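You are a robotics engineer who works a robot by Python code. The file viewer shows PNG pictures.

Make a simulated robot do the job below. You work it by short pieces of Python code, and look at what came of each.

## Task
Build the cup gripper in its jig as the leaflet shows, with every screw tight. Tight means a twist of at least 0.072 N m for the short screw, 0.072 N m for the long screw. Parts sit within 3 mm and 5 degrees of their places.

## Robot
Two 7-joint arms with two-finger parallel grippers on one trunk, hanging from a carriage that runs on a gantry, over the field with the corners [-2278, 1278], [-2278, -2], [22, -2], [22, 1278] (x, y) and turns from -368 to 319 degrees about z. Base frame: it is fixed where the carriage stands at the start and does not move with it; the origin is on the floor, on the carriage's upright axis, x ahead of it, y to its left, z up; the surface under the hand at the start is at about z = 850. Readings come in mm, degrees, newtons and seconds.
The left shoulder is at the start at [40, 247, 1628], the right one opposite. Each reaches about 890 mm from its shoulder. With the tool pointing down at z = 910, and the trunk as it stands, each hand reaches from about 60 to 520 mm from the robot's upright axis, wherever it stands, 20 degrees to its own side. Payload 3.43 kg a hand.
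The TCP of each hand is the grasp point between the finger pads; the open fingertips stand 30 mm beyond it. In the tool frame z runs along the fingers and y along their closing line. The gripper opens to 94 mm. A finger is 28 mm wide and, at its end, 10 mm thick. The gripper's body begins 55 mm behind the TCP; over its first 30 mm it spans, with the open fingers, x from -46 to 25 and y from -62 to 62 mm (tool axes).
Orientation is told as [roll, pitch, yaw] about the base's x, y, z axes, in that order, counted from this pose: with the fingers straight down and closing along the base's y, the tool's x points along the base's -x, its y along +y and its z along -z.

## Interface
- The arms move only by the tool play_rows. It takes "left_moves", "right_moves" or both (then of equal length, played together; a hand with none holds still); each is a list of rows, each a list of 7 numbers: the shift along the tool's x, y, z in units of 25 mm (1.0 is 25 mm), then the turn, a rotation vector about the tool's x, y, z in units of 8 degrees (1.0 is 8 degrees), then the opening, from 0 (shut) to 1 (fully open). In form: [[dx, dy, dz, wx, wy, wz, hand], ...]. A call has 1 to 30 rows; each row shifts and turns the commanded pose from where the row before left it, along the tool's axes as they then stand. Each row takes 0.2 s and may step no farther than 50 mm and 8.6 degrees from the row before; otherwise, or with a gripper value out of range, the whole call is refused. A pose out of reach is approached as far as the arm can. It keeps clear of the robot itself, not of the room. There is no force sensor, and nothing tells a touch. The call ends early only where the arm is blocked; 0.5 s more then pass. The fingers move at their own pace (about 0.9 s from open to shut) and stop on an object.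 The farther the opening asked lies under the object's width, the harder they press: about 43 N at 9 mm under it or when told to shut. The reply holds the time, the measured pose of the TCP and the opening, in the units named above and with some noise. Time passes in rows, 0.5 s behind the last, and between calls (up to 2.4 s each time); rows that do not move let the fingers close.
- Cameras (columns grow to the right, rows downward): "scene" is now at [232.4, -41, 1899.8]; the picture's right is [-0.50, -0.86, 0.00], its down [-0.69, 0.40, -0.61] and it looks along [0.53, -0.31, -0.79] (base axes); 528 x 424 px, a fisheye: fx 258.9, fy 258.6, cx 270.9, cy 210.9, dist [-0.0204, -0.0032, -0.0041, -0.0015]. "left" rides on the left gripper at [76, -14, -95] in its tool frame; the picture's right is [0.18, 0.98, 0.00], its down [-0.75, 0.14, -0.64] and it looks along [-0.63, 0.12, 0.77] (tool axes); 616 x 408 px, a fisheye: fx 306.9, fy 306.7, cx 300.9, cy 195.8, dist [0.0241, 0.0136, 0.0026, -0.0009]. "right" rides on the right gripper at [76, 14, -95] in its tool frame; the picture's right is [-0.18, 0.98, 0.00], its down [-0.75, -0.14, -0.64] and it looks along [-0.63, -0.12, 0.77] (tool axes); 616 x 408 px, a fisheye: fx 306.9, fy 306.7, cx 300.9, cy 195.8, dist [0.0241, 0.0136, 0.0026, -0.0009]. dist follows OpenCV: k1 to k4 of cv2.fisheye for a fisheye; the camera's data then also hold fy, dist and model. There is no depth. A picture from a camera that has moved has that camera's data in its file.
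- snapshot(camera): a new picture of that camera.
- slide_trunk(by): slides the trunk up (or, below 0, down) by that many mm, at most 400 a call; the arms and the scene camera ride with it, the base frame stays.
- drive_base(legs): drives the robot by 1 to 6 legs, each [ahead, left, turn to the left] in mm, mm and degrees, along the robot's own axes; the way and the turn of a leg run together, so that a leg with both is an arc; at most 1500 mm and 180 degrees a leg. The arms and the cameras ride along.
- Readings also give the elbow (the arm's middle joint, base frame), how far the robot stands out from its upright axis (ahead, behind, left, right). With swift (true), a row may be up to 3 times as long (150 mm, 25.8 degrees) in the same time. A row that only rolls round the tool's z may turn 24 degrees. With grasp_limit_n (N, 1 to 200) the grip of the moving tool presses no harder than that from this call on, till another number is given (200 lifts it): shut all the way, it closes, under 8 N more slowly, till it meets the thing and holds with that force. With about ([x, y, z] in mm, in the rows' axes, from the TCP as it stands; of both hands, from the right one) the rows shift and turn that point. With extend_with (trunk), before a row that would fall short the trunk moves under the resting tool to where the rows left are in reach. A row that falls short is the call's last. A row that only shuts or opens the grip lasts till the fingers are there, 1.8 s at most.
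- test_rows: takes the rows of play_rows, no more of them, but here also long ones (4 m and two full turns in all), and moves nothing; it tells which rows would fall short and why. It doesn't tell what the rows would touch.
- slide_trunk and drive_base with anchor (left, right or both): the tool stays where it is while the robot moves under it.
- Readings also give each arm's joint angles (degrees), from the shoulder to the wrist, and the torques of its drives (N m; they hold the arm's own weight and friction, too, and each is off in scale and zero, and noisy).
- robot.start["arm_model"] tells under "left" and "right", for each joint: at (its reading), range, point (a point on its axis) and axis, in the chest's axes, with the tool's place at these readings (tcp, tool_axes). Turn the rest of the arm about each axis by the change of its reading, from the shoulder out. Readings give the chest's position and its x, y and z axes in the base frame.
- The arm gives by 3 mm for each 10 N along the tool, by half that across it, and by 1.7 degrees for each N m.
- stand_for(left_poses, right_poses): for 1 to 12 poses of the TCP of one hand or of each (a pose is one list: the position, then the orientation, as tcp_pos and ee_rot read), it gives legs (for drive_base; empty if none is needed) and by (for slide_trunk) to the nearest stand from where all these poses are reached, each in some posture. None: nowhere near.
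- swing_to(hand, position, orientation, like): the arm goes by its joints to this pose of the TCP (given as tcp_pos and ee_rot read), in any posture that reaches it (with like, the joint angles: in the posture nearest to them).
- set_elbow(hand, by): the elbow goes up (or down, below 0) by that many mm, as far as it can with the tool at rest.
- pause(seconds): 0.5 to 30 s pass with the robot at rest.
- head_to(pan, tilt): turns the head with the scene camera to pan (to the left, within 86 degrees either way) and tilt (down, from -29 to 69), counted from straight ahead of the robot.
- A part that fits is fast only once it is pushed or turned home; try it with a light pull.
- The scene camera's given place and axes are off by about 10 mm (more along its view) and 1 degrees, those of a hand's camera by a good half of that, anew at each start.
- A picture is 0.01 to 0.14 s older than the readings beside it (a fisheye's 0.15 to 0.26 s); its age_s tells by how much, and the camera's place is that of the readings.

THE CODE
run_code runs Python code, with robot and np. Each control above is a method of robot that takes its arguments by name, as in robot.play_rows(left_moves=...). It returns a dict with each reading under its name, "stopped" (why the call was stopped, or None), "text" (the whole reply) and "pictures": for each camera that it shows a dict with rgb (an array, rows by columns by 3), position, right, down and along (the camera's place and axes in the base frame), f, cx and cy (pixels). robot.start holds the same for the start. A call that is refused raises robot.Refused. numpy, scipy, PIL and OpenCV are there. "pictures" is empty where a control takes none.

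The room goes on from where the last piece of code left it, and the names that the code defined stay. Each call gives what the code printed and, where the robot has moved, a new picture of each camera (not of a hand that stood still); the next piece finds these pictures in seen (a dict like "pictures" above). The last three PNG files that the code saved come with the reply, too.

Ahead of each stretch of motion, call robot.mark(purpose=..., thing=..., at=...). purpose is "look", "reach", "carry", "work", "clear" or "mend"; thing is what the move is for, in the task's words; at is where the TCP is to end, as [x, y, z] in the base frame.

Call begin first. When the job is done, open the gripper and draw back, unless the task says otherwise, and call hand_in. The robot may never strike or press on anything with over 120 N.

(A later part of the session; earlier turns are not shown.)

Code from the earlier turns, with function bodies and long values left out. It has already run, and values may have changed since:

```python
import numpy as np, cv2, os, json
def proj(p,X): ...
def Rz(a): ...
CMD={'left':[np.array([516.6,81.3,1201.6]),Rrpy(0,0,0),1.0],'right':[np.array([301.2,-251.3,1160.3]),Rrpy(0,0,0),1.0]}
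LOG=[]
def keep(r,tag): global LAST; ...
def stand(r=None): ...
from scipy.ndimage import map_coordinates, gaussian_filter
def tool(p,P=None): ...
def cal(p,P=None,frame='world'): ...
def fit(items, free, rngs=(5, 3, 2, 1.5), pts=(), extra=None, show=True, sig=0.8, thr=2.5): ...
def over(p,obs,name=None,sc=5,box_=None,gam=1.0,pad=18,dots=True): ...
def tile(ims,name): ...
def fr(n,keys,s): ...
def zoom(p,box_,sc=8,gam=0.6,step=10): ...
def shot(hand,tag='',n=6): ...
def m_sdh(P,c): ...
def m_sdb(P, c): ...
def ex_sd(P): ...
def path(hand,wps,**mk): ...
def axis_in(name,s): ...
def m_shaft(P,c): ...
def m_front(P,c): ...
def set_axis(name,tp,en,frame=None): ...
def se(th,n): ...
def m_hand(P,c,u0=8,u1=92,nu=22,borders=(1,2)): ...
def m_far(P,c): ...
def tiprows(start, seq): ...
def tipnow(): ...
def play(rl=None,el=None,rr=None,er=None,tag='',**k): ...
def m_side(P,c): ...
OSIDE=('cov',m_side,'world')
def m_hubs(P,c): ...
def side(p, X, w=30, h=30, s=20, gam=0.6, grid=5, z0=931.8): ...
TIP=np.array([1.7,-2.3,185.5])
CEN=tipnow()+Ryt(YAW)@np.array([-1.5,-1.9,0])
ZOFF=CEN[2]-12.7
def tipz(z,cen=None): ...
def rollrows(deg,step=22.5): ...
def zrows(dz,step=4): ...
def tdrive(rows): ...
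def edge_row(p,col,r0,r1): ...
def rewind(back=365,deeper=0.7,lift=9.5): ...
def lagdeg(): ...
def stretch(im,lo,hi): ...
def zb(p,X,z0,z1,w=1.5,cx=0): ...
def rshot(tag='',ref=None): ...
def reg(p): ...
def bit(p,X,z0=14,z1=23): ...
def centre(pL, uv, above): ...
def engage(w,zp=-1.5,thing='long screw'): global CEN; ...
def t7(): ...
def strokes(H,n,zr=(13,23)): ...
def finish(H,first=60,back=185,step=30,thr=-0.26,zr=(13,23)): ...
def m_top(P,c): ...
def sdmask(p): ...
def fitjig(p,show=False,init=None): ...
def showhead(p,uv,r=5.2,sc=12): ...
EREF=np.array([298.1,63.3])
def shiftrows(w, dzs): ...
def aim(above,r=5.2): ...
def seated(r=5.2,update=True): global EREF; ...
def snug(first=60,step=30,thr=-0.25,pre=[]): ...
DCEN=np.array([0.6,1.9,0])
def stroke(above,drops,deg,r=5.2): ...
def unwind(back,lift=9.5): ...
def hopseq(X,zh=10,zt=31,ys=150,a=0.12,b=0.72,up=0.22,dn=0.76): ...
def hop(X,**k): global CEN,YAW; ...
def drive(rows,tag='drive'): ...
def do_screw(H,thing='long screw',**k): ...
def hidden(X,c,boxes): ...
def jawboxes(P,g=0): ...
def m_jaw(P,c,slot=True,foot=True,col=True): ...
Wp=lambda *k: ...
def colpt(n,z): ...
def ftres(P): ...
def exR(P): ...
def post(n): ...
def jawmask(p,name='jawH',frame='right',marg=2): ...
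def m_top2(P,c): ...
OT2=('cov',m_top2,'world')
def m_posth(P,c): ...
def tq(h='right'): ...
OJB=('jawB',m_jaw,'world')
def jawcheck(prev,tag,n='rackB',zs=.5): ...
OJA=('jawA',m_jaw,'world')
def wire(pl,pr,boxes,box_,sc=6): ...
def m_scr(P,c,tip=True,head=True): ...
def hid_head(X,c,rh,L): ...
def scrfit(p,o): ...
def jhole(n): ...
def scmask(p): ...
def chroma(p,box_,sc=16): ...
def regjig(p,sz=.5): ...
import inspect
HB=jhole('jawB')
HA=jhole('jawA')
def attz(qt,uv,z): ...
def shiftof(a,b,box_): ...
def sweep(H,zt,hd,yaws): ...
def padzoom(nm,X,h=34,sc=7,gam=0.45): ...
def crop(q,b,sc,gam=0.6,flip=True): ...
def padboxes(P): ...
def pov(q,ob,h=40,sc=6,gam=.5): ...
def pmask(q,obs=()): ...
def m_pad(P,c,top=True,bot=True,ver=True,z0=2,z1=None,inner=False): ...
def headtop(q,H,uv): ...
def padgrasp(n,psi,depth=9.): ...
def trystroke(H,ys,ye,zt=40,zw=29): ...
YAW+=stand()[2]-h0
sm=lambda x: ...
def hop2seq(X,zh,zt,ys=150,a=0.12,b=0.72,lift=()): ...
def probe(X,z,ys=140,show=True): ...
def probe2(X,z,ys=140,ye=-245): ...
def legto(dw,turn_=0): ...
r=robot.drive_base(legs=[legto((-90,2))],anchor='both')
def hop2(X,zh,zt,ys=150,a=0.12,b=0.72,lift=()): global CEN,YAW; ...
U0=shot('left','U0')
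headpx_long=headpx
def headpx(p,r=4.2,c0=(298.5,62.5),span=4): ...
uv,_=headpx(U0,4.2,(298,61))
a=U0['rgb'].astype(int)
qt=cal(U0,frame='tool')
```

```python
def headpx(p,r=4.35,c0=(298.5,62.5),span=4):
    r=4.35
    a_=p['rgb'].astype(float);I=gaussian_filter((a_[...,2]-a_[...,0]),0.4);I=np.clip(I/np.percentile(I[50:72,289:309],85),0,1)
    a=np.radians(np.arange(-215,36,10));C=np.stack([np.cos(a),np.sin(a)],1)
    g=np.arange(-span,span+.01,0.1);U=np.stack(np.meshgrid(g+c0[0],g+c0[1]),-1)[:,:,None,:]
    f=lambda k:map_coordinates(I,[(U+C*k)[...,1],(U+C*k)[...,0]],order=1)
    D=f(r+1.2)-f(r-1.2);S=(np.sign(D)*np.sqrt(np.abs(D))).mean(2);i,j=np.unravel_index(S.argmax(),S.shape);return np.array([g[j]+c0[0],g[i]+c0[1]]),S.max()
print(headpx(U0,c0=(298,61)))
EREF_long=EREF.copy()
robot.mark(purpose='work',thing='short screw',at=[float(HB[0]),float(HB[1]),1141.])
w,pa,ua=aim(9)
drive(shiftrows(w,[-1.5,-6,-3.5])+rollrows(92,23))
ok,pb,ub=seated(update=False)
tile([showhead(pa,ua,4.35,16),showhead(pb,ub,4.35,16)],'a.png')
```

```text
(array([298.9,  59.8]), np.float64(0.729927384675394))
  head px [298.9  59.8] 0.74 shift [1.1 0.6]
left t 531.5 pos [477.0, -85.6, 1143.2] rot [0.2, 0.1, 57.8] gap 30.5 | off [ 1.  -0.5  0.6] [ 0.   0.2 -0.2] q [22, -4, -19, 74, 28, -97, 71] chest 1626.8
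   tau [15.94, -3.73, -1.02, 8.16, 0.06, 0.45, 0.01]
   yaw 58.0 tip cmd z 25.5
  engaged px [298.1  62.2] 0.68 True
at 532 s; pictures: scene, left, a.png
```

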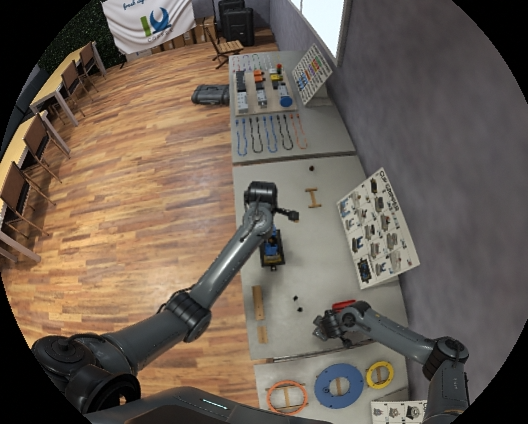

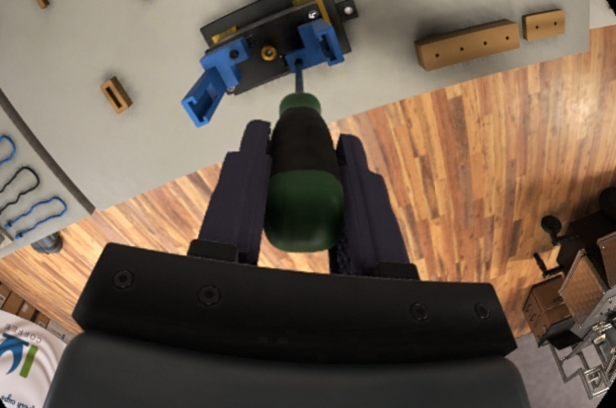

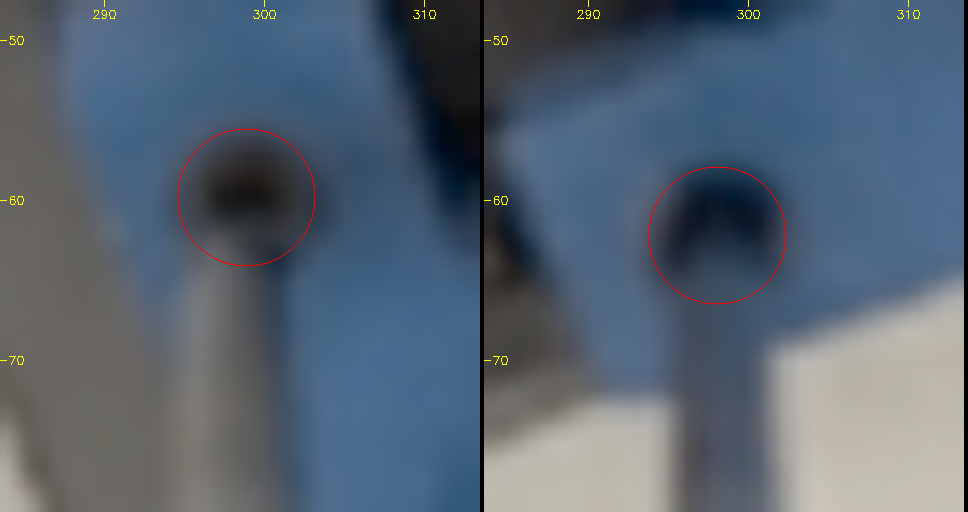

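```python
e=LOG[-1];print(type(e), e.keys() if isinstance(e,dict) else [type(x) for x in e])
for i,e in enumerate(LOG):
    q=e if isinstance(e,dict) else [x for x in e if isinstance(x,dict)][0]
    if q.get('cam')=='left' and 'cmd' in q and i>150:
        T=q['T'];t=T[0]
        print(i,q['id'],q.get('tag'),np.round(q['cmd'][0],1),'off',np.round(np.array(t)-q['cmd'][0],1),'cmdz',round((q['cmd'][0]+q['cmd'][1]@TIP)[2]-ZOFF,1),headpx_long(q,5.2,(298,62))[0].round(1))
```

```text
<class 'tuple'> [<class 'str'>, <class 'str'>, <class 'dict'>, <class 'dict'>]
152 p153 None [ 551.6  -85.5 1115.6] off [ 0.8 -1.6  4.4] cmdz -1.5 [297.7  62.9]
158 p159 None [ 551.4  -84.  1113.2] off [ 0.7 -2.3  6. ] cmdz -3.9 [299.2  67. ]
159 p160 None [ 556.3  -84.1 1123.2] off [-0.1  0.8  1.6] cmdz 6.1 [297.9  59.8]
160 p161 None [ 555.1  -83.1 1113.2] off [-0.  -0.4  2.6] cmdz -3.9 [298.1  63.1]
162 p163 None [ 553.1  -85.5 1113.2] off [ 1.9 -0.5  3.5] cmdz -3.9 [298.1  63.3]
164 p165 None [ 549.5  -83.7 1113.2] off [-0.9 -1.   3.2] cmdz -3.9 [297.9  63. ]
165 p166 None [ 550.6 -120.9 1127.1] off [-0.1 -1.6  2.3] cmdz 10.0 [299.5  60.5]
167 p168 None [ 550.6 -120.9 1127.1] off [-0.1 -1.6  2.3] cmdz 10.0 [299.5  60.5]
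168 p169 None [ 550.  -120.4 1115.6] off [ 0.3 -0.4  3.3] cmdz -1.5 [298.5  62.3]
170 p171 None [ 550.  -120.6 1125.1] off [-0.5  0.1  2.1] cmdz 8.0 [297.8  60.6]
171 p172 None [ 550.6 -120.4 1114.9] off [ 0.1 -0.3  4.3] cmdz -2.2 [298.   63.3]
173 p174 None [ 550.5 -120.7 1124.4] off [ 0.1 -1.5  1. ] cmdz 7.3 [298.1  61.1]
174 p175 None [ 550.7 -120.4 1114.2] off [ 0.4 -0.6  2.8] cmdz -2.9 [297.9  63.6]
176 p177 None [ 550.6 -120.7 1123.7] off [-0.1 -0.4  2.6] cmdz 6.6 [297.3  61.5]
177 p178 None [ 551.2 -119.8 1113.5] off [-0.3 -0.5  3.7] cmdz -3.6 [298.1  63.1]
179 p180 None [ 556.8 -120.7 1123. ] off [ 0.2 -1.8  1.6] cmdz 5.9 [298.3  60.3]
180 p181 None [ 553.1 -122.4 1113.2] off [-0.1 -1.9  3.3] cmdz -3.9 [298.5  62.9]
182 p183 None [ 446.5  -85.  1127.1] off [-1.1  0.   2.2] cmdz 10.0 [297.9  59.3]
183 p184 None [ 447.6  -83.3 1115.6] off [-0.8 -0.5  3.2] cmdz -1.5 [298.1  63.1]
185 p186 None [ 447.5  -83.5 1125.1] off [ 0.5 -0.8  1.5] cmdz 8.0 [299.7  61.2]
186 p187 None [ 446.6  -84.2 1114.9] off [ 0.1 -0.8  3.5] cmdz -2.2 [298.2  63.3]
188 p189 None [ 446.6  -84.4 1124.4] off [-0.1 -1.8  2.4] cmdz 7.3 [298.2  61. ]
189 p190 None [ 446.8  -84.3 1114.2] off [-1.2 -2.3  3.4] cmdz -2.9 [298.   63.2]
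191 p192 None [ 446.8  -84.6 1123.7] off [-0.3 -0.8  3. ] cmdz 6.6 [298.1  61.7]
192 p193 None [ 446.7  -84.1 1113.5] off [-1.  -1.4  3.4] cmdz -3.6 [297.9  63.8]
194 p195 None [ 452.3  -85.  1123. ] off [ 2.4 -2.6  2.2] cmdz 5.9 [298.8  59.6]
195 p196 None [ 447.7  -85.3 1113.2] off [-0.8 -1.   3.9] cmdz -3.9 [297.9  63.2]
197 p198 None [ 446.   -81.6 1113.2] off [ 0.1 -1.2  3.6] cmdz -3.9 [298.5  62.3]
236 p236 None [ 473.7  -87.9 1153.6] off [0.4 0.1 0.6] cmdz 36.5 [294.9  67. ]
237 p237 None [ 473.7  -87.9 1153.6] off [0.4 0.1 0.6] cmdz 36.5 [294.9  67. ]
238 p238 None [ 476.   -85.1 1142.6] off [ 0.7 -0.3  0.9] cmdz 25.5 [293.  57.]
at 532 s; pictures: none, as the robot has not moved
```

```python
drive(zrows(-2.5)+rollrows(138,23))
ok,pc,uc=seated(update=False)
print('T-cmd',np.round(pc['T'][0]-pc['cmd'][0],1))
tile([showhead(pb,ub,4.35,16),showhead(pc,uc,4.35,16)],'a.png')
```

```text
left t 533.4 pos [481.1, -91.2, 1143.5] rot [-0.2, 0.2, -80.1] gap 30.5 | off [ 1.5 -2.1  3.4] [ 0.2  0.2 -0.1] q [24, -6, -3, 70, -40, -97, -12] chest 1626.5
   tau [13.81, -2.16, -0.9, 6.69, 0.17, 0.71, -0.11]
   yaw -80.0 tip cmd z 23.0
  engaged px [298.8  61.5] 0.72 False
T-cmd [ 1.4 -2.4  3.2]
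at 533 s; pictures: scene, left, a.png
```

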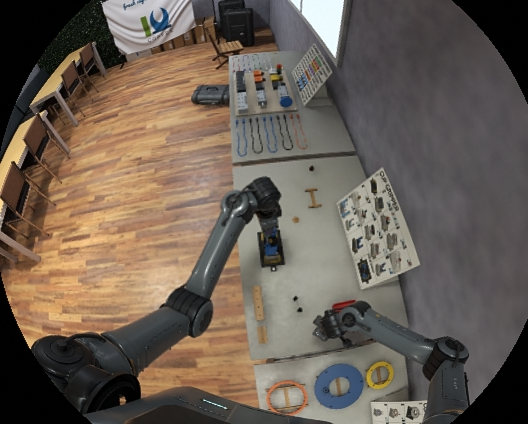

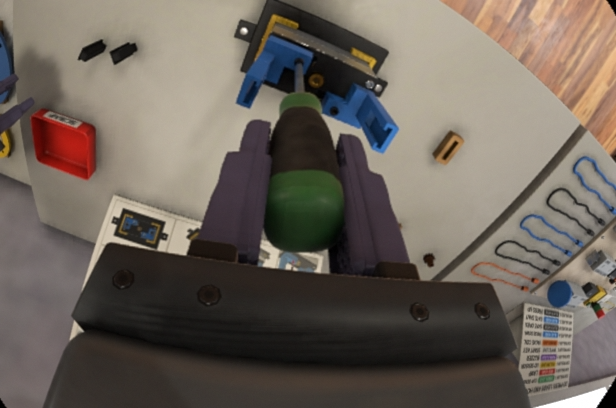

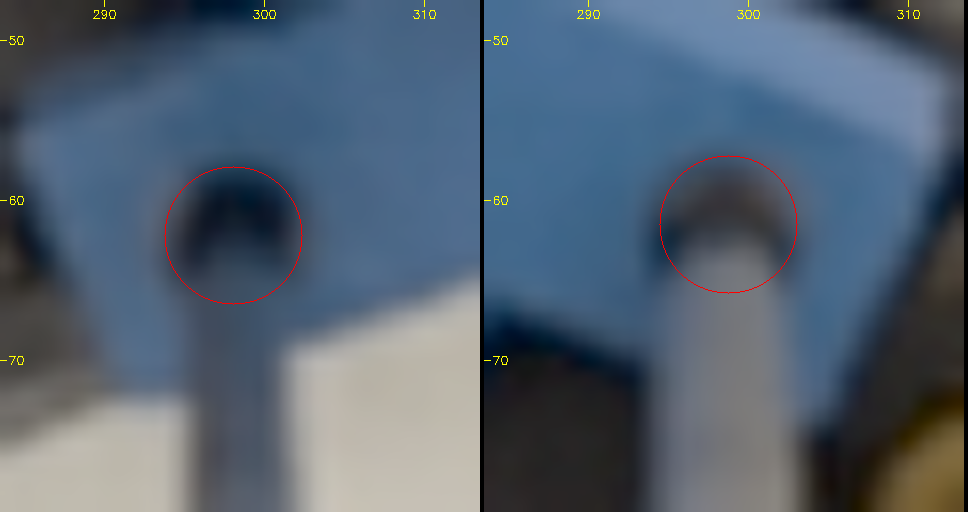

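```python
def Lp(i):
    e=LOG[i];return [x for x in e if isinstance(x,dict) and 'rgb' in x][0]
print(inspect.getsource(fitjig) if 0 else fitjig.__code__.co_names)
def fitleft(p,jaws=True,show=True):
    p=dict(p);p.pop('mask',None);sdmask(p) 
    q=dict(p)
    if jaws: jawmask(q,'jawA','world',2);jawmask(q,'jawB','world',2)
    fit([(q,[OT2,OSIDE])],{**fr(p['id'],'xy',2.5),p['id']+'.z':3.,**fr(p['id'],'ab',.1),p['id']+'.c':3.},rngs=(4,3,2,1.5),show=show)
    return tool(p)[0]
for q,j in ((U0,True),(pb,True),(pc,True),(Lp(195),False),(Lp(183),False),(Lp(180),False),(Lp(168),False)):
    try:
        t=fitleft(q,j);print(q['id'],'reading',np.round(q['T'][0],1),'fit',t.round(1))
    except Exception as e: print(q['id'],repr(e))
tile([over(pb,[OT2,OSIDE,OJA,OJB],sc=4,box_=(170,0,370,140),gam=.6),over(pc,[OT2,OSIDE,OJA,OJB],sc=4,box_=(225,0,410,160),gam=.6)],'a.png')
```

```text
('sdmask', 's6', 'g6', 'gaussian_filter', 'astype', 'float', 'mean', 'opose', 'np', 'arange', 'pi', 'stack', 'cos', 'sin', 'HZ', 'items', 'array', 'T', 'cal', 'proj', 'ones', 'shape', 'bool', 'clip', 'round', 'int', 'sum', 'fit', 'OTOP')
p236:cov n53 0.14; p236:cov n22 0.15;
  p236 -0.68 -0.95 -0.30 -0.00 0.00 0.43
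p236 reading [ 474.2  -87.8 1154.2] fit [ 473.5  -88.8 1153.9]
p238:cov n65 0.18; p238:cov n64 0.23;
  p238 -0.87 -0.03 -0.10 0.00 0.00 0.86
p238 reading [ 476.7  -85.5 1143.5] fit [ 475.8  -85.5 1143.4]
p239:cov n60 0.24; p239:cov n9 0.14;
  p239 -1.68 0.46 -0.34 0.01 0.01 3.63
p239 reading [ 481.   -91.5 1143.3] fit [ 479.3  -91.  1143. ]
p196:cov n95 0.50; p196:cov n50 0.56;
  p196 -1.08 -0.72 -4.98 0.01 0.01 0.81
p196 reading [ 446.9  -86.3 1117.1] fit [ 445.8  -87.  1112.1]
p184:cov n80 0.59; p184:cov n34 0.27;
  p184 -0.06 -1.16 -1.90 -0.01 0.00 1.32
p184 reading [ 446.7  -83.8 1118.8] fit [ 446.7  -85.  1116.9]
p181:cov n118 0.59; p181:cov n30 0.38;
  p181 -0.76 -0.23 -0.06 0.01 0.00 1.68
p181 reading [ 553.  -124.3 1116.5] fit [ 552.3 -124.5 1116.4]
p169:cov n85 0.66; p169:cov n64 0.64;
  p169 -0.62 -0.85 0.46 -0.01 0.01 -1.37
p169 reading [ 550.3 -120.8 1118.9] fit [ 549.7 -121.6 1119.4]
at 533 s; pictures: a.png
```

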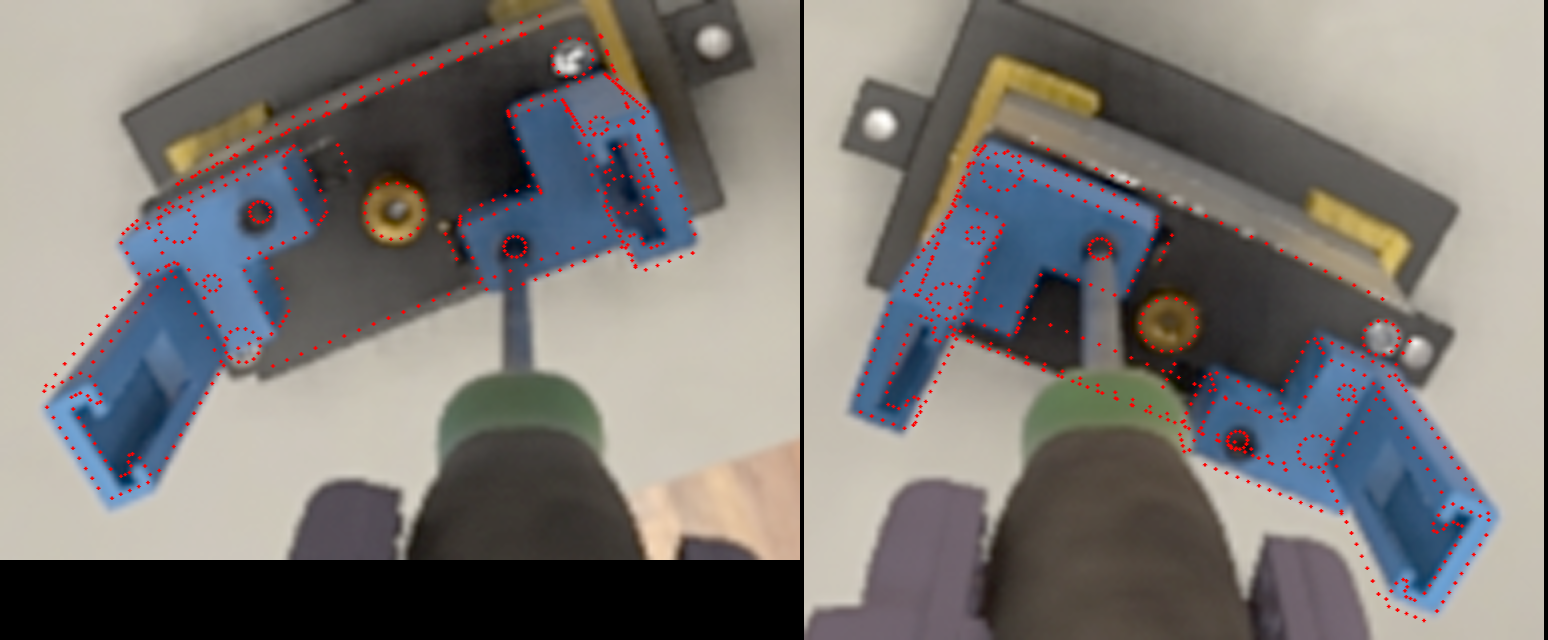

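```python
EREF=np.array([298.4,61.9])
for i in range(2):
    drive(rollrows(82,20.5));print('  >> t7',t7(),'lag',round(lagdeg(),2))
    if t7()<-0.19: break
ok,pd,ud=seated()
print('T-cmd',np.round(pd['T'][0]-pd['cmd'][0],1),pd['T'][0])
tile([showhead(pc,uc,4.35,16),showhead(pd,ud,4.35,16)],'a.png')
```

```text
left t 534.9 pos [477.8, -90.1, 1142.7] rot [-0.1, 0.0, -162.2] gap 30.5 | off [1.7 0.4 2.6] [ 0.1  0.  -0.2] q [30, -5, 0, 62, -71, -95, -66] chest 1627.9
   tau [15.61, -1.26, -1.35, 5.91, 0.24, 0.14, -0.02]
   yaw -162.0 tip cmd z 23.0
  >> t7 -0.02 lag -0.2
left t 536.1 pos [475.7, -87.3, 1144.0] rot [0.4, -0.3, 115.6] gap 30.5 | off [ 1.5 -0.   3.9] [ 0.1  0.5 -0.4] q [30, -6, 1, 61, -75, -95, -145] chest 1627.6
   tau [15.62, -0.81, -1.76, 6.47, 0.17, 0.2, -0.05]
   yaw -244.0 tip cmd z 23.0
  >> t7 -0.05 lag -0.4
  engaged px [297.1  63. ] 0.73 False
T-cmd [ 0.8 -0.6  3.7] [ 475.0216646   -87.8930091  1143.78009851]
at 536 s; pictures: scene, left, a.png
```

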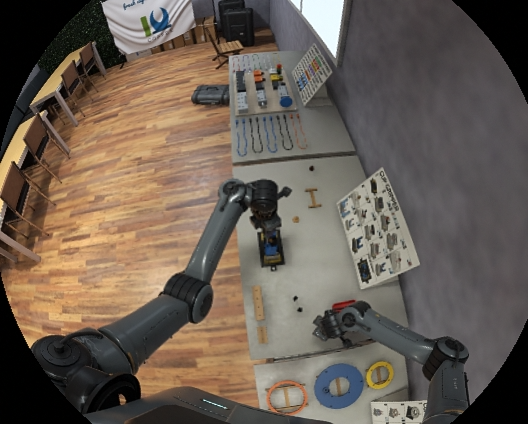

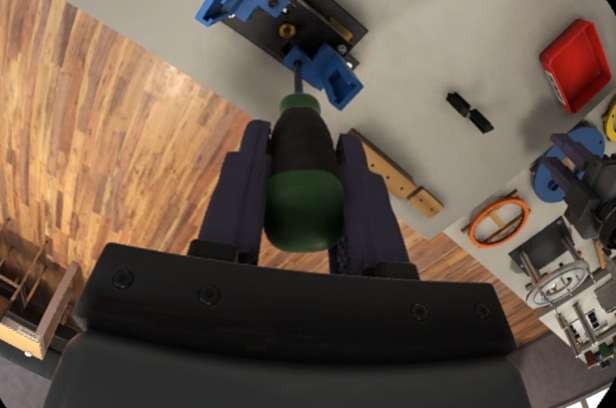

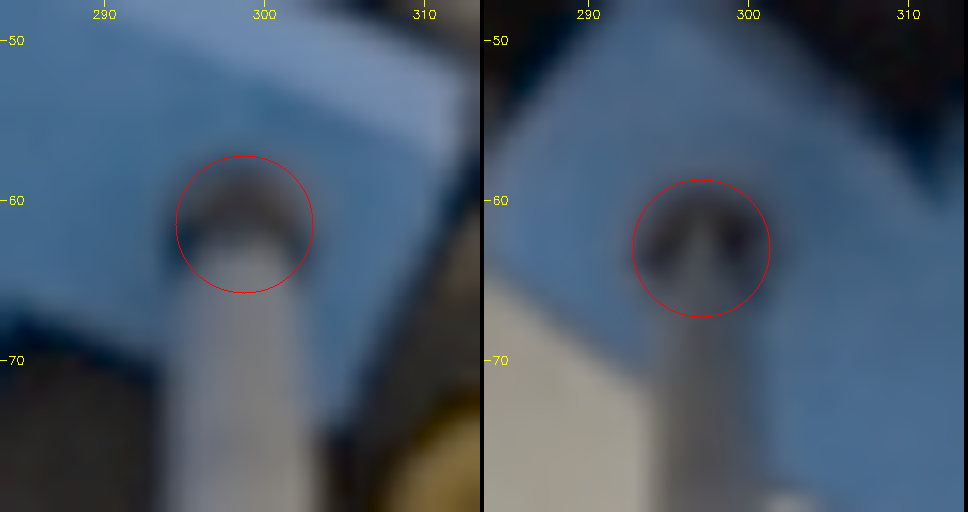

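```python
EREF=np.array([298.0,62.3])
def seated(r=4.35,update=False):
    p=shot('left');uv,s_=headpx(p,r,c0=EREF);ok=np.linalg.norm(uv-EREF)<1.9;print('  engaged px',uv.round(1),round(s_,2),ok,'TCP z',round(p['T'][0][2],1),'off',np.round(p['T'][0]-p['cmd'][0],1))
    return ok,p,uv
def stroke2(above,drops,degs,thr=-0.19):
    w,pa,ua=aim(above);ims=[showhead(pa,ua,4.35,10)];pre=shiftrows(w,drops)
    for d in degs:
        drive(pre+rollrows(d,23));pre=[];ok,pb,ub=seated();ims.append(showhead(pb,ub,4.35,10));print('  >> t7',t7())
        if not ok or t7()<thr: break
    tile(ims,'a.png');return ok
unwind(364)
stroke2(6.5,[-1,-5.5,-3.5],[115,125,125])
```

```text
left t 540.1 pos [474.7, -89.0, 1150.2] rot [0.0, -0.1, 120.2] gap 30.6 | off [ 0.5 -1.5  0.6] [0.1 0.1 0.2] q [29, -6, -27, 64, 70, -98, 99] chest 1628.1
   tau [19.05, -4.56, -0.66, 8.47, 0.25, 0.0, -0.1]
   yaw 120.0 tip cmd z 32.5
  head px [298.   60.6] 0.74 shift [-0.1 -0. ]
left t 542.0 pos [479.2, -85.8, 1142.2] rot [0.3, 0.2, 5.4] gap 30.6 | off [ 0.7 -0.6  2.6] [0.3 0.2 0.4] q [21, -4, -16, 75, 16, -97, 29] chest 1628.1
   tau [13.56, -3.95, -0.59, 6.69, 0.07, 0.6, -0.08]
   yaw 5.0 tip cmd z 22.5
  engaged px [297.4  62.3] 0.65 True TCP z 1142.5 off [ 0.6 -0.9  2.9]
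  >> t7 -0.08
left t 543.8 pos [480.0, -90.0, 1142.2] rot [-0.3, 0.1, -119.8] gap 30.6 | off [1.9 0.3 2.6] [0.2 0.2 0.2] q [24, -6, -3, 70, -42, -96, -50] chest 1628.1
   tau [15.41, -1.93, -1.72, 6.9, 0.27, 0.35, -0.13]
   yaw -120.0 tip cmd z 22.5
  engaged px [297.5  62. ] 0.71 True TCP z 1141.9 off [ 1.6 -0.6  2.3]
  >> t7 -0.13
left t 545.4 pos [474.7, -87.6, 1141.8] rot [0.3, 0.1, 115.2] gap 30.6 | off [ 0.5 -0.5  2.2] [-0.2  0.2  0.2] q [29, -5, 1, 62, -72, -95, -148] chest 1627.7
   tau [16.44, -1.18, -1.46, 6.47, 0.21, 0.16, 0.0]
   yaw -245.0 tip cmd z 22.5
  engaged px [296.7  63. ] 0.71 True TCP z 1141.7 off [-0.1 -0.6  2.1]
  >> t7 0.0
at 545 s; pictures: scene, a.png
```

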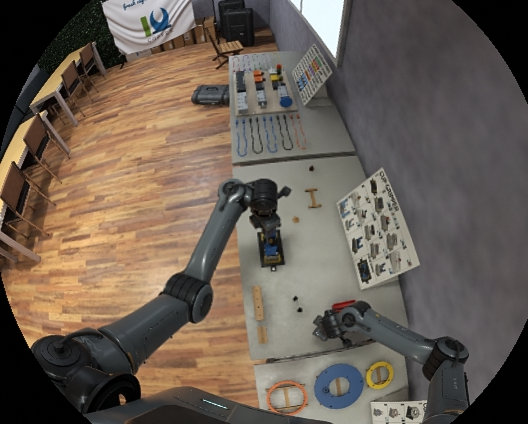

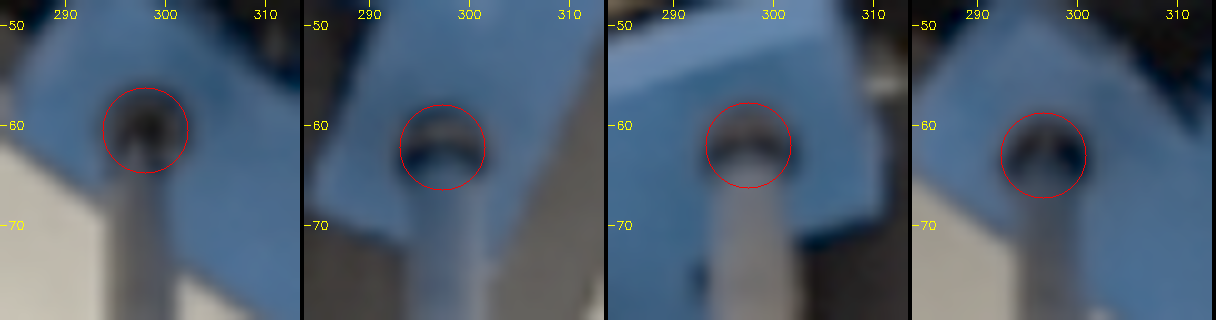

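```python
EREF=np.array([297.3,62.4])
unwind(365)
stroke2(6.8,[-1,-5.5,-3.9],[115,125,125])
```

```text
left t 549.7 pos [475.1, -86.9, 1147.9] rot [0.0, 0.1, 120.4] gap 30.6 | off [ 0.9  0.4 -1.2] [-0.1 -0.1  0.4] q [28, -6, -26, 65, 70, -98, 99] chest 1628.0
   tau [19.19, -4.2, -0.97, 8.29, 0.18, 0.03, -0.12]
   yaw 120.0 tip cmd z 32.0
  head px [297.8  60.1] 0.75 shift [0.4 0.3]
left t 551.6 pos [479.9, -85.7, 1141.4] rot [0.2, 0.3, 5.5] gap 30.6 | off [1.5 0.1 2.7] [0.2 0.3 0.5] q [21, -4, -16, 74, 16, -97, 29] chest 1628.0
   tau [12.96, -3.52, -1.26, 7.0, 0.05, 0.76, -0.07]
   yaw 5.0 tip cmd z 21.6
  engaged px [297.4  62.3] 0.65 True TCP z 1141.6 off [ 1.6 -0.2  2.9]
  >> t7 -0.07
left t 553.2 pos [478.8, -91.4, 1141.9] rot [-0.1, 0.0, -119.8] gap 30.6 | off [ 0.7 -0.6  3.2] [0.  0.1 0.2] q [24, -6, -3, 70, -43, -96, -49] chest 1628.0
   tau [15.49, -2.31, -1.88, 7.03, 0.09, 0.49, -0.04]
   yaw -120.0 tip cmd z 21.6
  engaged px [297.9  61.3] 0.72 True TCP z 1142.2 off [ 0.5 -1.6  3.5]
  >> t7 -0.04
left t 554.9 pos [474.0, -89.2, 1141.5] rot [0.1, -0.3, 115.0] gap 30.6 | off [-0.1 -1.6  2.8] [0.2 0.2 0. ] q [30, -5, 0, 61, -74, -95, -146] chest 1627.5
   tau [16.0, -1.28, -0.89, 6.36, 0.3, 0.08, -0.09]
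   yaw -245.0 tip cmd z 21.6
  engaged px [296.8  63.1] 0.7 True TCP z 1141.8 off [-1.  -1.5  3.1]
  >> t7 -0.09
at 555 s; pictures: scene, a.png
```

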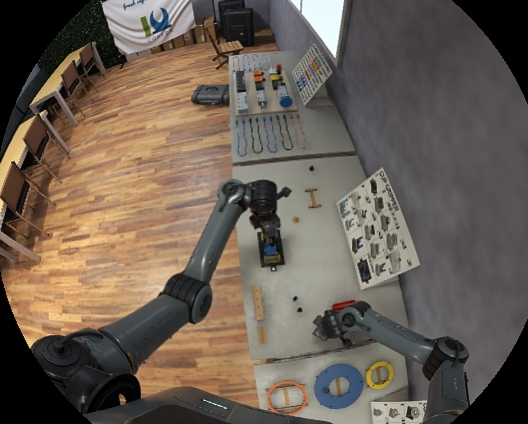

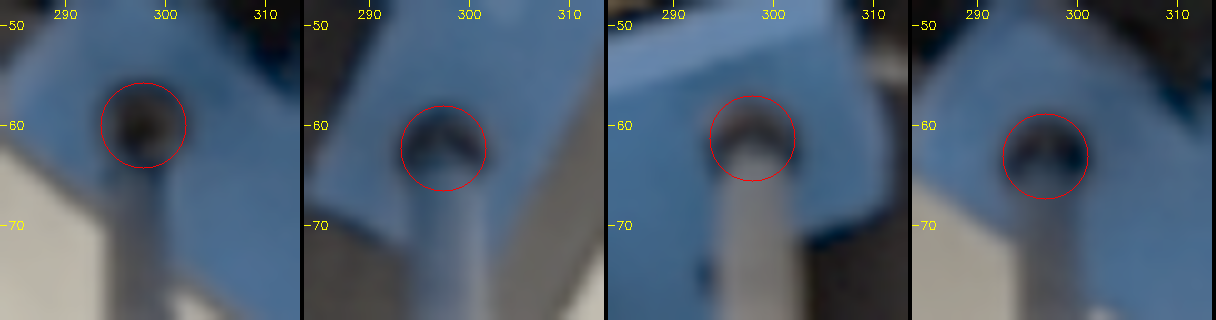

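```python
unwind(365)
stroke2(6.2,[-1,-5.5,-3.6],[115,125,125])
```

```text
left t 559.1 pos [473.8, -89.3, 1147.3] rot [-0.1, -0.2, 120.2] gap 30.6 | off [-0.3 -1.4 -0.9] [0.2 0.  0.2] q [29, -6, -26, 64, 71, -98, 98] chest 1627.8
   tau [18.29, -4.19, -1.09, 8.69, 0.26, 0.11, -0.08]
   yaw 120.0 tip cmd z 31.1
  head px [297.4  61.2] 0.75 shift [-0.5  0.1]
left t 561.1 pos [479.1, -87.6, 1141.5] rot [0.3, -0.1, 5.5] gap 30.6 | off [ 1.  -2.2  3.4] [ 0.3 -0.1  0.5] q [21, -4, -17, 75, 17, -96, 28] chest 1627.8
   tau [14.13, -3.2, -0.9, 7.24, 0.26, 0.54, -0.05]
   yaw 5.0 tip cmd z 21.0
  engaged px [297.2  62.8] 0.67 True TCP z 1141.7 off [ 1.  -1.7  3.6]
  >> t7 -0.05
left t 562.7 pos [478.8, -89.3, 1140.6] rot [0.3, 0.2, -119.8] gap 30.6 | off [1.  1.1 2.5] [ 0.  -0.4  0.2] q [24, -6, -4, 71, -42, -96, -50] chest 1627.8
   tau [14.58, -3.15, -1.63, 7.34, 0.01, 0.38, -0.08]
   yaw -120.0 tip cmd z 21.0
  engaged px [297.2  62.1] 0.73 True TCP z 1141.0 off [ 0.6 -0.5  2.9]
  >> t7 -0.08
left t 564.4 pos [475.1, -87.1, 1140.7] rot [0.1, 0.1, 115.4] gap 30.2 | off [1.3 0.2 2.6] [-0.1  0.   0.4] q [30, -5, 0, 60, -76, -94, -143] chest 1627.9
   tau [15.88, -1.67, -1.76, 6.36, 0.08, 0.26, -0.05]
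   yaw -245.0 tip cmd z 21.0
  engaged px [296.7  62.8] 0.75 True TCP z 1140.7 off [ 0.2 -0.9  2.6]
  >> t7 -0.05
at 564 s; pictures: scene, a.png
```

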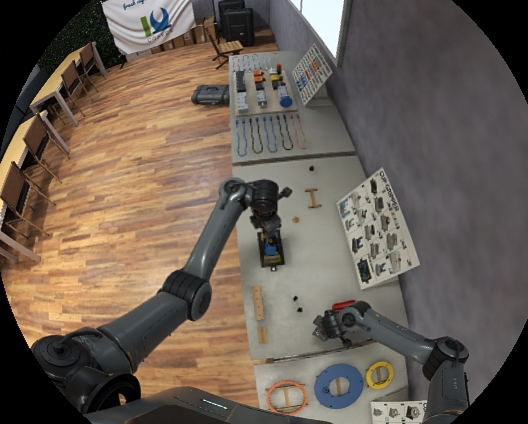

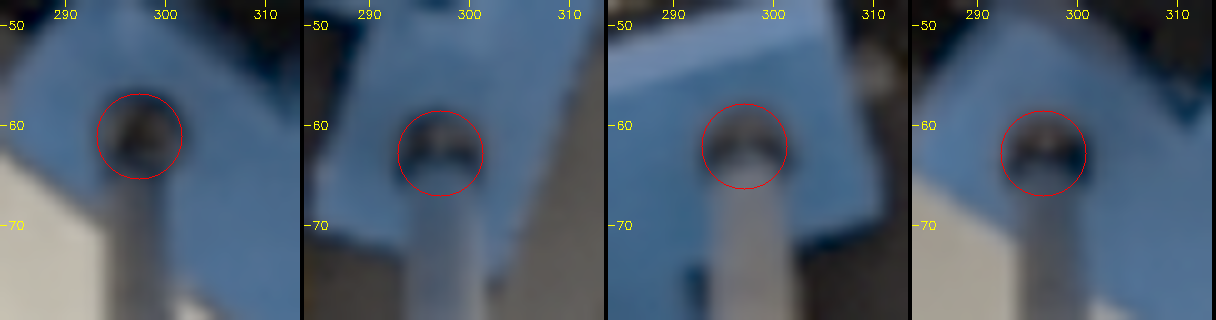

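```python
def snug2(above,drops,first=80,step=35,thr=-0.25):
    w,pa,ua=aim(above)
    drive(shiftrows(w,drops)+rollrows(first,20));print('  >> t7',t7());ok,pb,ub=seated();assert ok
    while t7()>thr and YAW-step>=-250:
        drive(rollrows(step,18));print('  >> t7',t7())
    ok,pc,uc=seated();tile([showhead(q,u,4.35,10) for q,u in((pa,ua),(pb,ub),(pc,uc))],'a.png')
    return t7()<=thr
unwind(365)
print('TIGHT',snug2(6.3,[-1,-5.5,-3.6]))
```

```text
left t 568.4 pos [474.2, -88.0, 1147.4] rot [0.1, 0.0, 120.3] gap 30.2 | off [ 0.4 -0.5 -0.2] [-0.1  0.1  0.3] q [28, -6, -26, 64, 71, -97, 98] chest 1628.4
   tau [19.14, -3.85, -0.99, 8.07, 0.24, 0.07, -0.06]
   yaw 120.0 tip cmd z 30.5
  head px [298.4  60.8] 0.75 shift [-0.   0.9]
left t 570.3 pos [477.7, -84.7, 1139.7] rot [0.5, 0.3, 40.5] gap 30.2 | off [2.1 0.7 2.2] [0.2 0.6 0.5] q [22, -4, -20, 72, 33, -97, 50] chest 1628.4
   tau [14.48, -4.48, -1.52, 7.58, -0.15, 0.94, -0.21]
   yaw 40.0 tip cmd z 20.4
  >> t7 -0.21
  engaged px [296.9  62.9] 0.64 True TCP z 1140.1 off [2.1 0.7 2.6]
left t 571.1 pos [479.1, -84.9, 1140.5] rot [0.3, 0.0, 5.6] gap 30.2 | off [1.8 0.9 3. ] [0.3 0.  0.6] q [21, -4, -16, 75, 16, -96, 29] chest 1628.4
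   tau [14.6, -3.32, -1.71, 7.02, -0.17, 0.67, -0.25]
   yaw 5.0 tip cmd z 20.4
  >> t7 -0.25
  engaged px [297.9  62.2] 0.66 True TCP z 1140.4 off [1.3 1.2 2.9]
TIGHT True
at 571 s; pictures: scene, left, a.png
```

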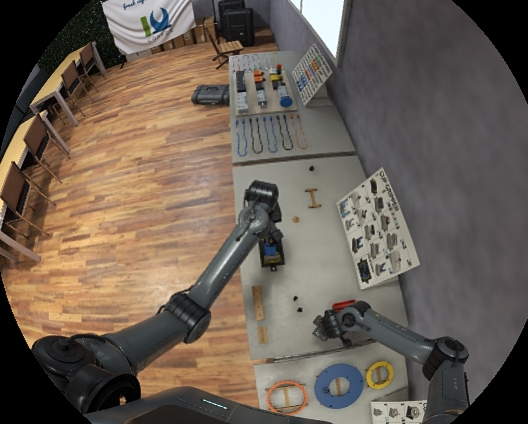

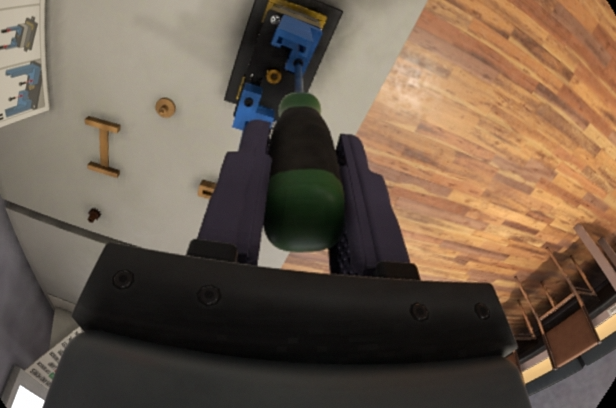

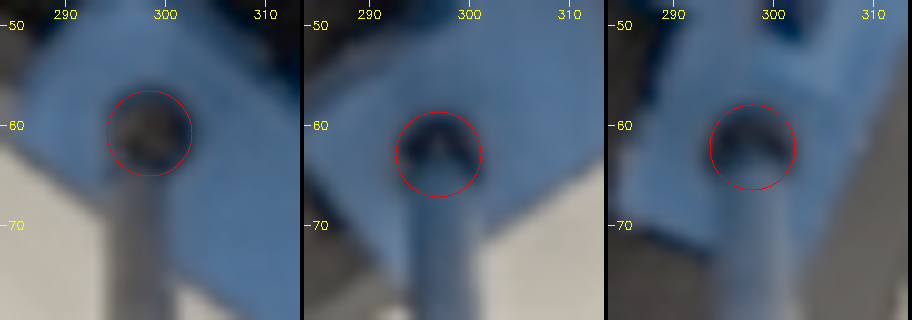

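```python
def tavg(n=12):
    T=[]
    for i in range(n):
        r=robot.snapshot(camera='left')
        if 'left_joint torques' in r: T.append(r['left_joint torques'])
    return np.round(np.mean(T,0),2),np.round(np.std(T,0),2),len(T)
print(tavg())
```

```text
numpy/_core/fromnumeric.py:3860: RuntimeWarning: Mean of empty slice.
  return _methods._mean(a, axis=axis, dtype=dtype,
numpy/_core/_methods.py:144: RuntimeWarning: invalid value encountered in scalar divide
  ret = ret.dtype.type(ret / rcount)
numpy/_core/_methods.py:222: RuntimeWarning: Degrees of freedom <= 0 for slice
  ret = _var(a, axis=axis, dtype=dtype, out=out, ddof=ddof,
numpy/_core/_methods.py:180: RuntimeWarning: invalid value encountered in divide
  arrmean = um.true_divide(arrmean, div, out=arrmean,
numpy/_core/_methods.py:214: RuntimeWarning: invalid value encountered in scalar divide
  ret = ret.dtype.type(ret / rcount)
(np.float64(nan), np.float64(nan), 0)
at 571 s; pictures: none, as the robot has not moved
```

```python
drive(rollrows(22,11));print('  >> t7',t7(),lagdeg());ok,pc,uc=seated()
```

```text
left t 571.9 pos [480.4, -86.0, 1140.2] rot [0.3, 0.5, -16.3] gap 30.2 | off [2.3 0.6 2.7] [0.4 0.4 0.7] q [21, -4, -14, 74, 6, -96, 15] chest 1628.4
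   tau [14.18, -3.64, -1.62, 7.08, -0.1, 0.7, -0.22]
   yaw -17.0 tip cmd z 20.4
  >> t7 -0.22 0.6986849614824222
  engaged px [298.2  61.8] 0.65 True TCP z 1139.8 off [ 2.1 -0.2  2.4]
at 572 s; pictures: scene, left
```

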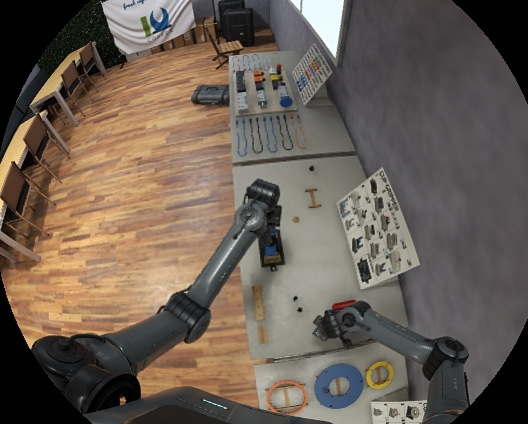

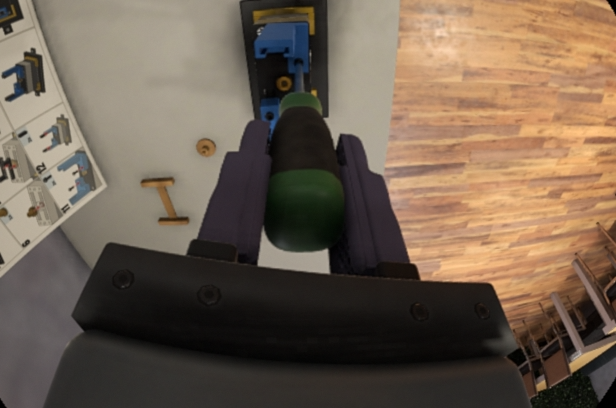

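```python
r=robot.test_rows(left_moves=[[0,0,0,0,0,0,0]]);print(r.keys());print(r['text'])
r=robot.snapshot(camera='left');print(r.keys());print(r['text'])
# earlier logged wrist torques
out=[]
for i,e in enumerate(LOG):
    rr=[x for x in e if isinstance(x,dict) and 'left_joint torques' in x]
    if rr and i>140 and e[1]=='left': out.append((i,e[0],rr[0]['left_ee_rot'][2],rr[0]['left_joint torques'][6]))
print(out)
```

```text
dict_keys(['stopped', 'text', 'every row is in reach', 'pictures'])
every row is in reach
dict_keys(['stopped', 'text', 'taken', 'pictures'])
taken
[(149, '', 149.8, -0.1), (152, '', 149.6, -0.07), (158, '', 120.0, -0.04), (159, '', -60.3, -0.11), (160, '', -60.3, 0.0), (162, '', -126.4, -0.01), (164, '', 143.8, -0.35), (165, '', 149.8, -0.1), (167, '', 149.8, -0.1), (168, '', 114.9, -0.07), (170, '', 119.6, -0.02), (171, '', 114.6, -0.11), (173, '', 119.8, -0.07), (174, '', 114.6, -0.05), (176, '', 119.9, -0.11), (177, '', 114.7, -0.05), (179, '', -60.2, -0.09), (180, '', -150.5, -0.21), (182, '', 150.0, -0.06), (183, '', 115.1, -0.06), (185, '', 119.9, -0.09), (186, '', 114.6, -0.11), (188, '', 119.9, -0.07), (189, '', 114.7, -0.06), (191, '', 119.8, -0.07), (192, '', 114.6, -0.08), (194, '', -59.9, -0.12), (195, '', -164.9, -0.03), (197, 'C0L', 105.3, -0.36), (236, 'U0', 150.1, -0.14), (237, '', 150.1, -0.14), (238, '', 57.8, 0.01), (239, '', -80.1, -0.11), (240, '', 115.6, -0.05), (241, '', 120.2, -0.1), (242, '', 5.4, -0.08), (243, '', -119.8, -0.13), (244, '', 115.2, 0.0), (245, '', 120.4, -0.12), (246, '', 5.5, -0.07), (247, '', -119.8, -0.04), (248, '', 115.0, -0.09), (249, '', 120.2, -0.08), (250, '', 5.5, -0.05), (251, '', -119.8, -0.08), (252, '', 115.4, -0.05), (253, '', 120.3, -0.06), (254, '', 40.5, -0.21), (255, '', 5.6, -0.25), (256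, '', -16.3, -0.22)]
at 572 s; pictures: scene
```

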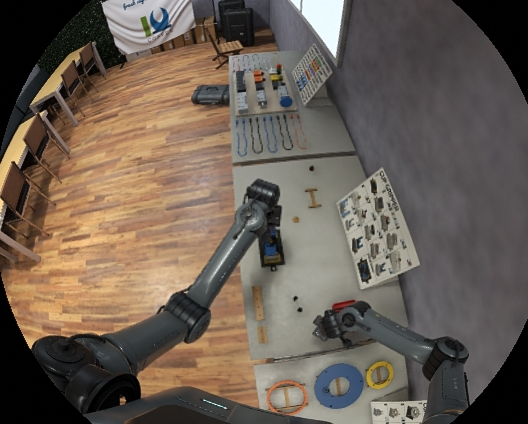

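```python
qs=[Lp(i) for i in (250,253,254,255,256)]
tile([zoom(q,(262,50,348,256),3.4,0.5,20) for q in qs],'a.png')
tile([zoom(q,(286,52,310,76),12,0.5,5) for q in qs],'b.png')
```

```text
at 572 s; pictures: a.png, b.png
```

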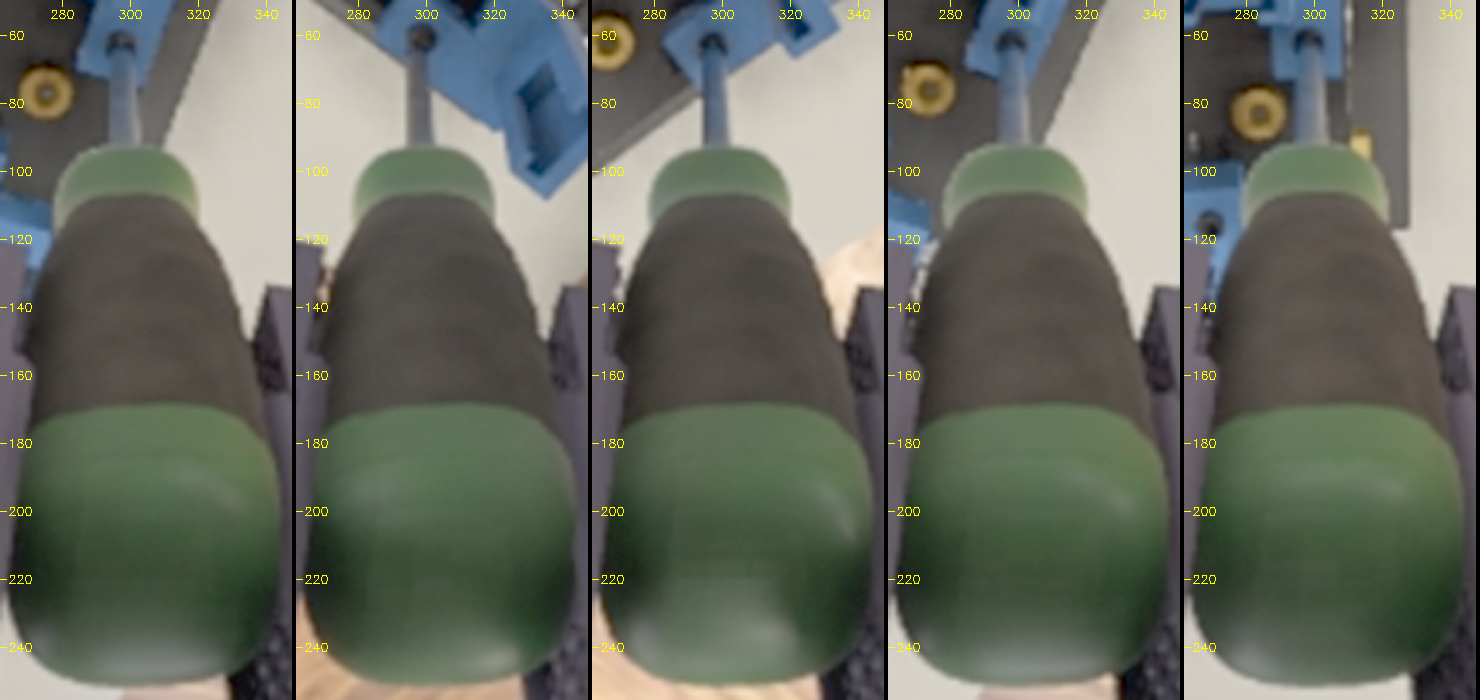

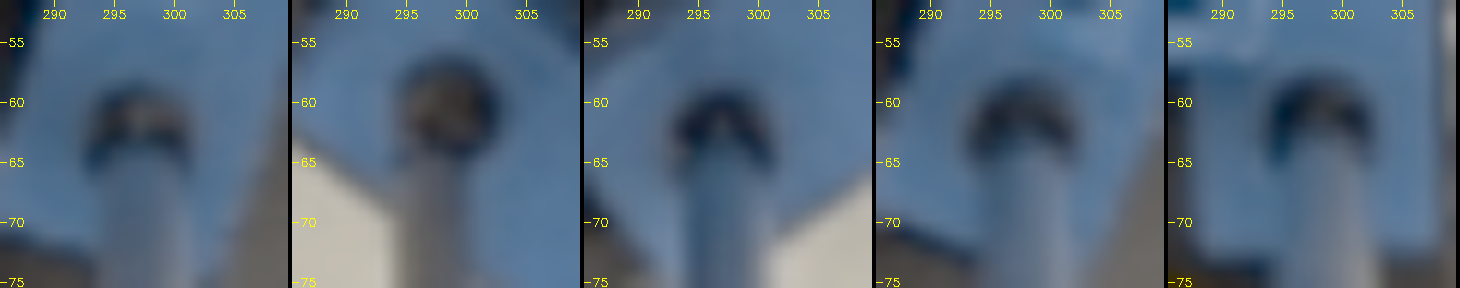

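```python
print(tipnow()-[HB[0],HB[1],ZOFF])
DCEN_old=DCEN.copy();DCEN=np.array([1.0,1.3,0])
hop2(HA,35,38,150,0.1,0.75,lift=(3,9,13))
w,pa,ua=aim(9)
tile([showhead(pa,ua,4.35,16),zoom(pa,(200,0,400,150),4,0.6,20)],'a.png')
```

```text
[7.98199807e-03 3.92176252e-01 2.04000000e+01]
left t 574.9 pos [525.0, -119.6, 1151.6] rot [-0.2, -0.2, 150.1] gap 30.2 | off [ 1.3 -0.8 -0.5] [0.3 0.1 0.1] q [43, -18, -3, 40, 67, -78, 121] chest 1626.4
   tau [21.7, -5.28, -3.88, 8.76, 0.16, 0.04, -0.06]
  head px [298.9  58.9] 0.74 shift [1.2 1.2]
at 575 s; pictures: scene, left, a.png
```

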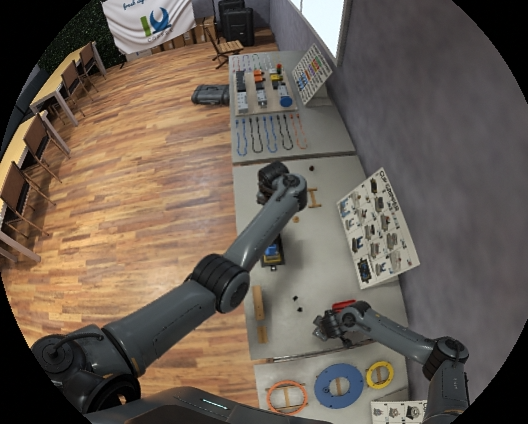

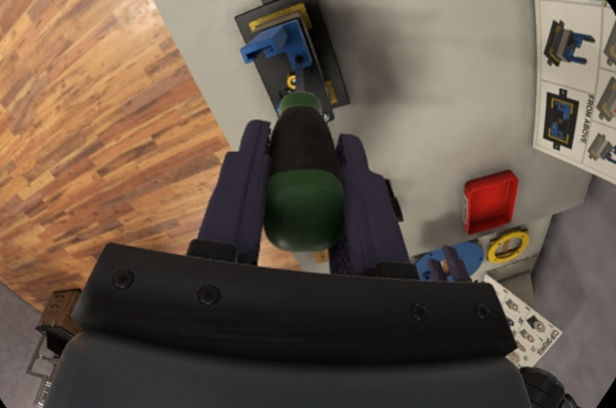

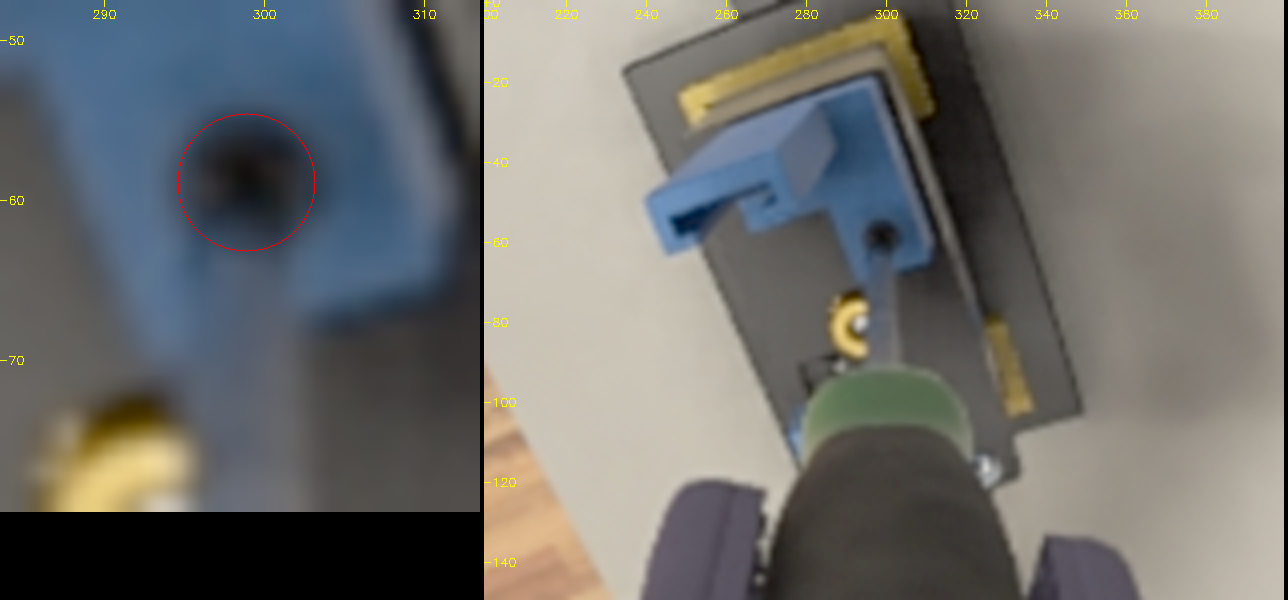

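```python
def neck(q):
    a=q['rgb'].astype(float);g=(a[...,1]-np.maximum(a[...,0],a[...,2]))/(a.mean(2)+5);m=np.clip(g[88:106,274:326]/0.2,0,1)
    return round(float((m.sum(0)*np.arange(274,326)).sum()/m.sum()),2),round(float(106-m[:,19:31].sum(0).mean()),2)
print([neck(q) for q in qs+[pa,U0]])
EREF=np.array([298.2,61.9])
robot.mark(purpose='work',thing='short screw',at=[float(HA[0]),float(HA[1]),1141.])
stroke2(8.3,[-1.5,-6,-5],[138,257])
```

```text
[(298.69, 93.02), (298.56, 93.25), (299.19, 93.8), (299.3, 92.75), (298.76, 92.52), (299.49, 92.55), (300.02, 92.99)]
  head px [298.9  58.9] 0.75 shift [0.8 0.4]
left t 577.2 pos [530.2, -115.3, 1143.3] rot [0.4, 0.4, 12.1] gap 30.2 | off [2.2 0.5 3.7] [0.3 0.5 0.1] q [33, -7, -11, 57, 7, -91, 41] chest 1626.9
   tau [16.87, -3.92, -1.53, 6.72, 0.06, 0.64, -0.07]
   yaw 12.0 tip cmd z 22.5
  engaged px [298.3  62.3] 0.72 True TCP z 1143.6 off [2.  0.6 4. ]
  >> t7 -0.07
left t 580.2 pos [524.9, -118.9, 1142.5] rot [0.2, -0.2, 115.2] gap 30.3 | off [ 0.9 -1.   2.9] [0.1 0.3 0.2] q [56, 4, -43, 31, -74, -52, -127] chest 1626.8
   tau [21.0, -0.66, 1.43, 5.03, 0.35, 0.11, -0.05]
   yaw -245.0 tip cmd z 22.5
  engaged px [297.2  63.1] 0.72 True TCP z 1142.9 off [ 0.2 -0.7  3.3]
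  >> t7 -0.05
at 580 s; pictures: scene, left, a.png
```

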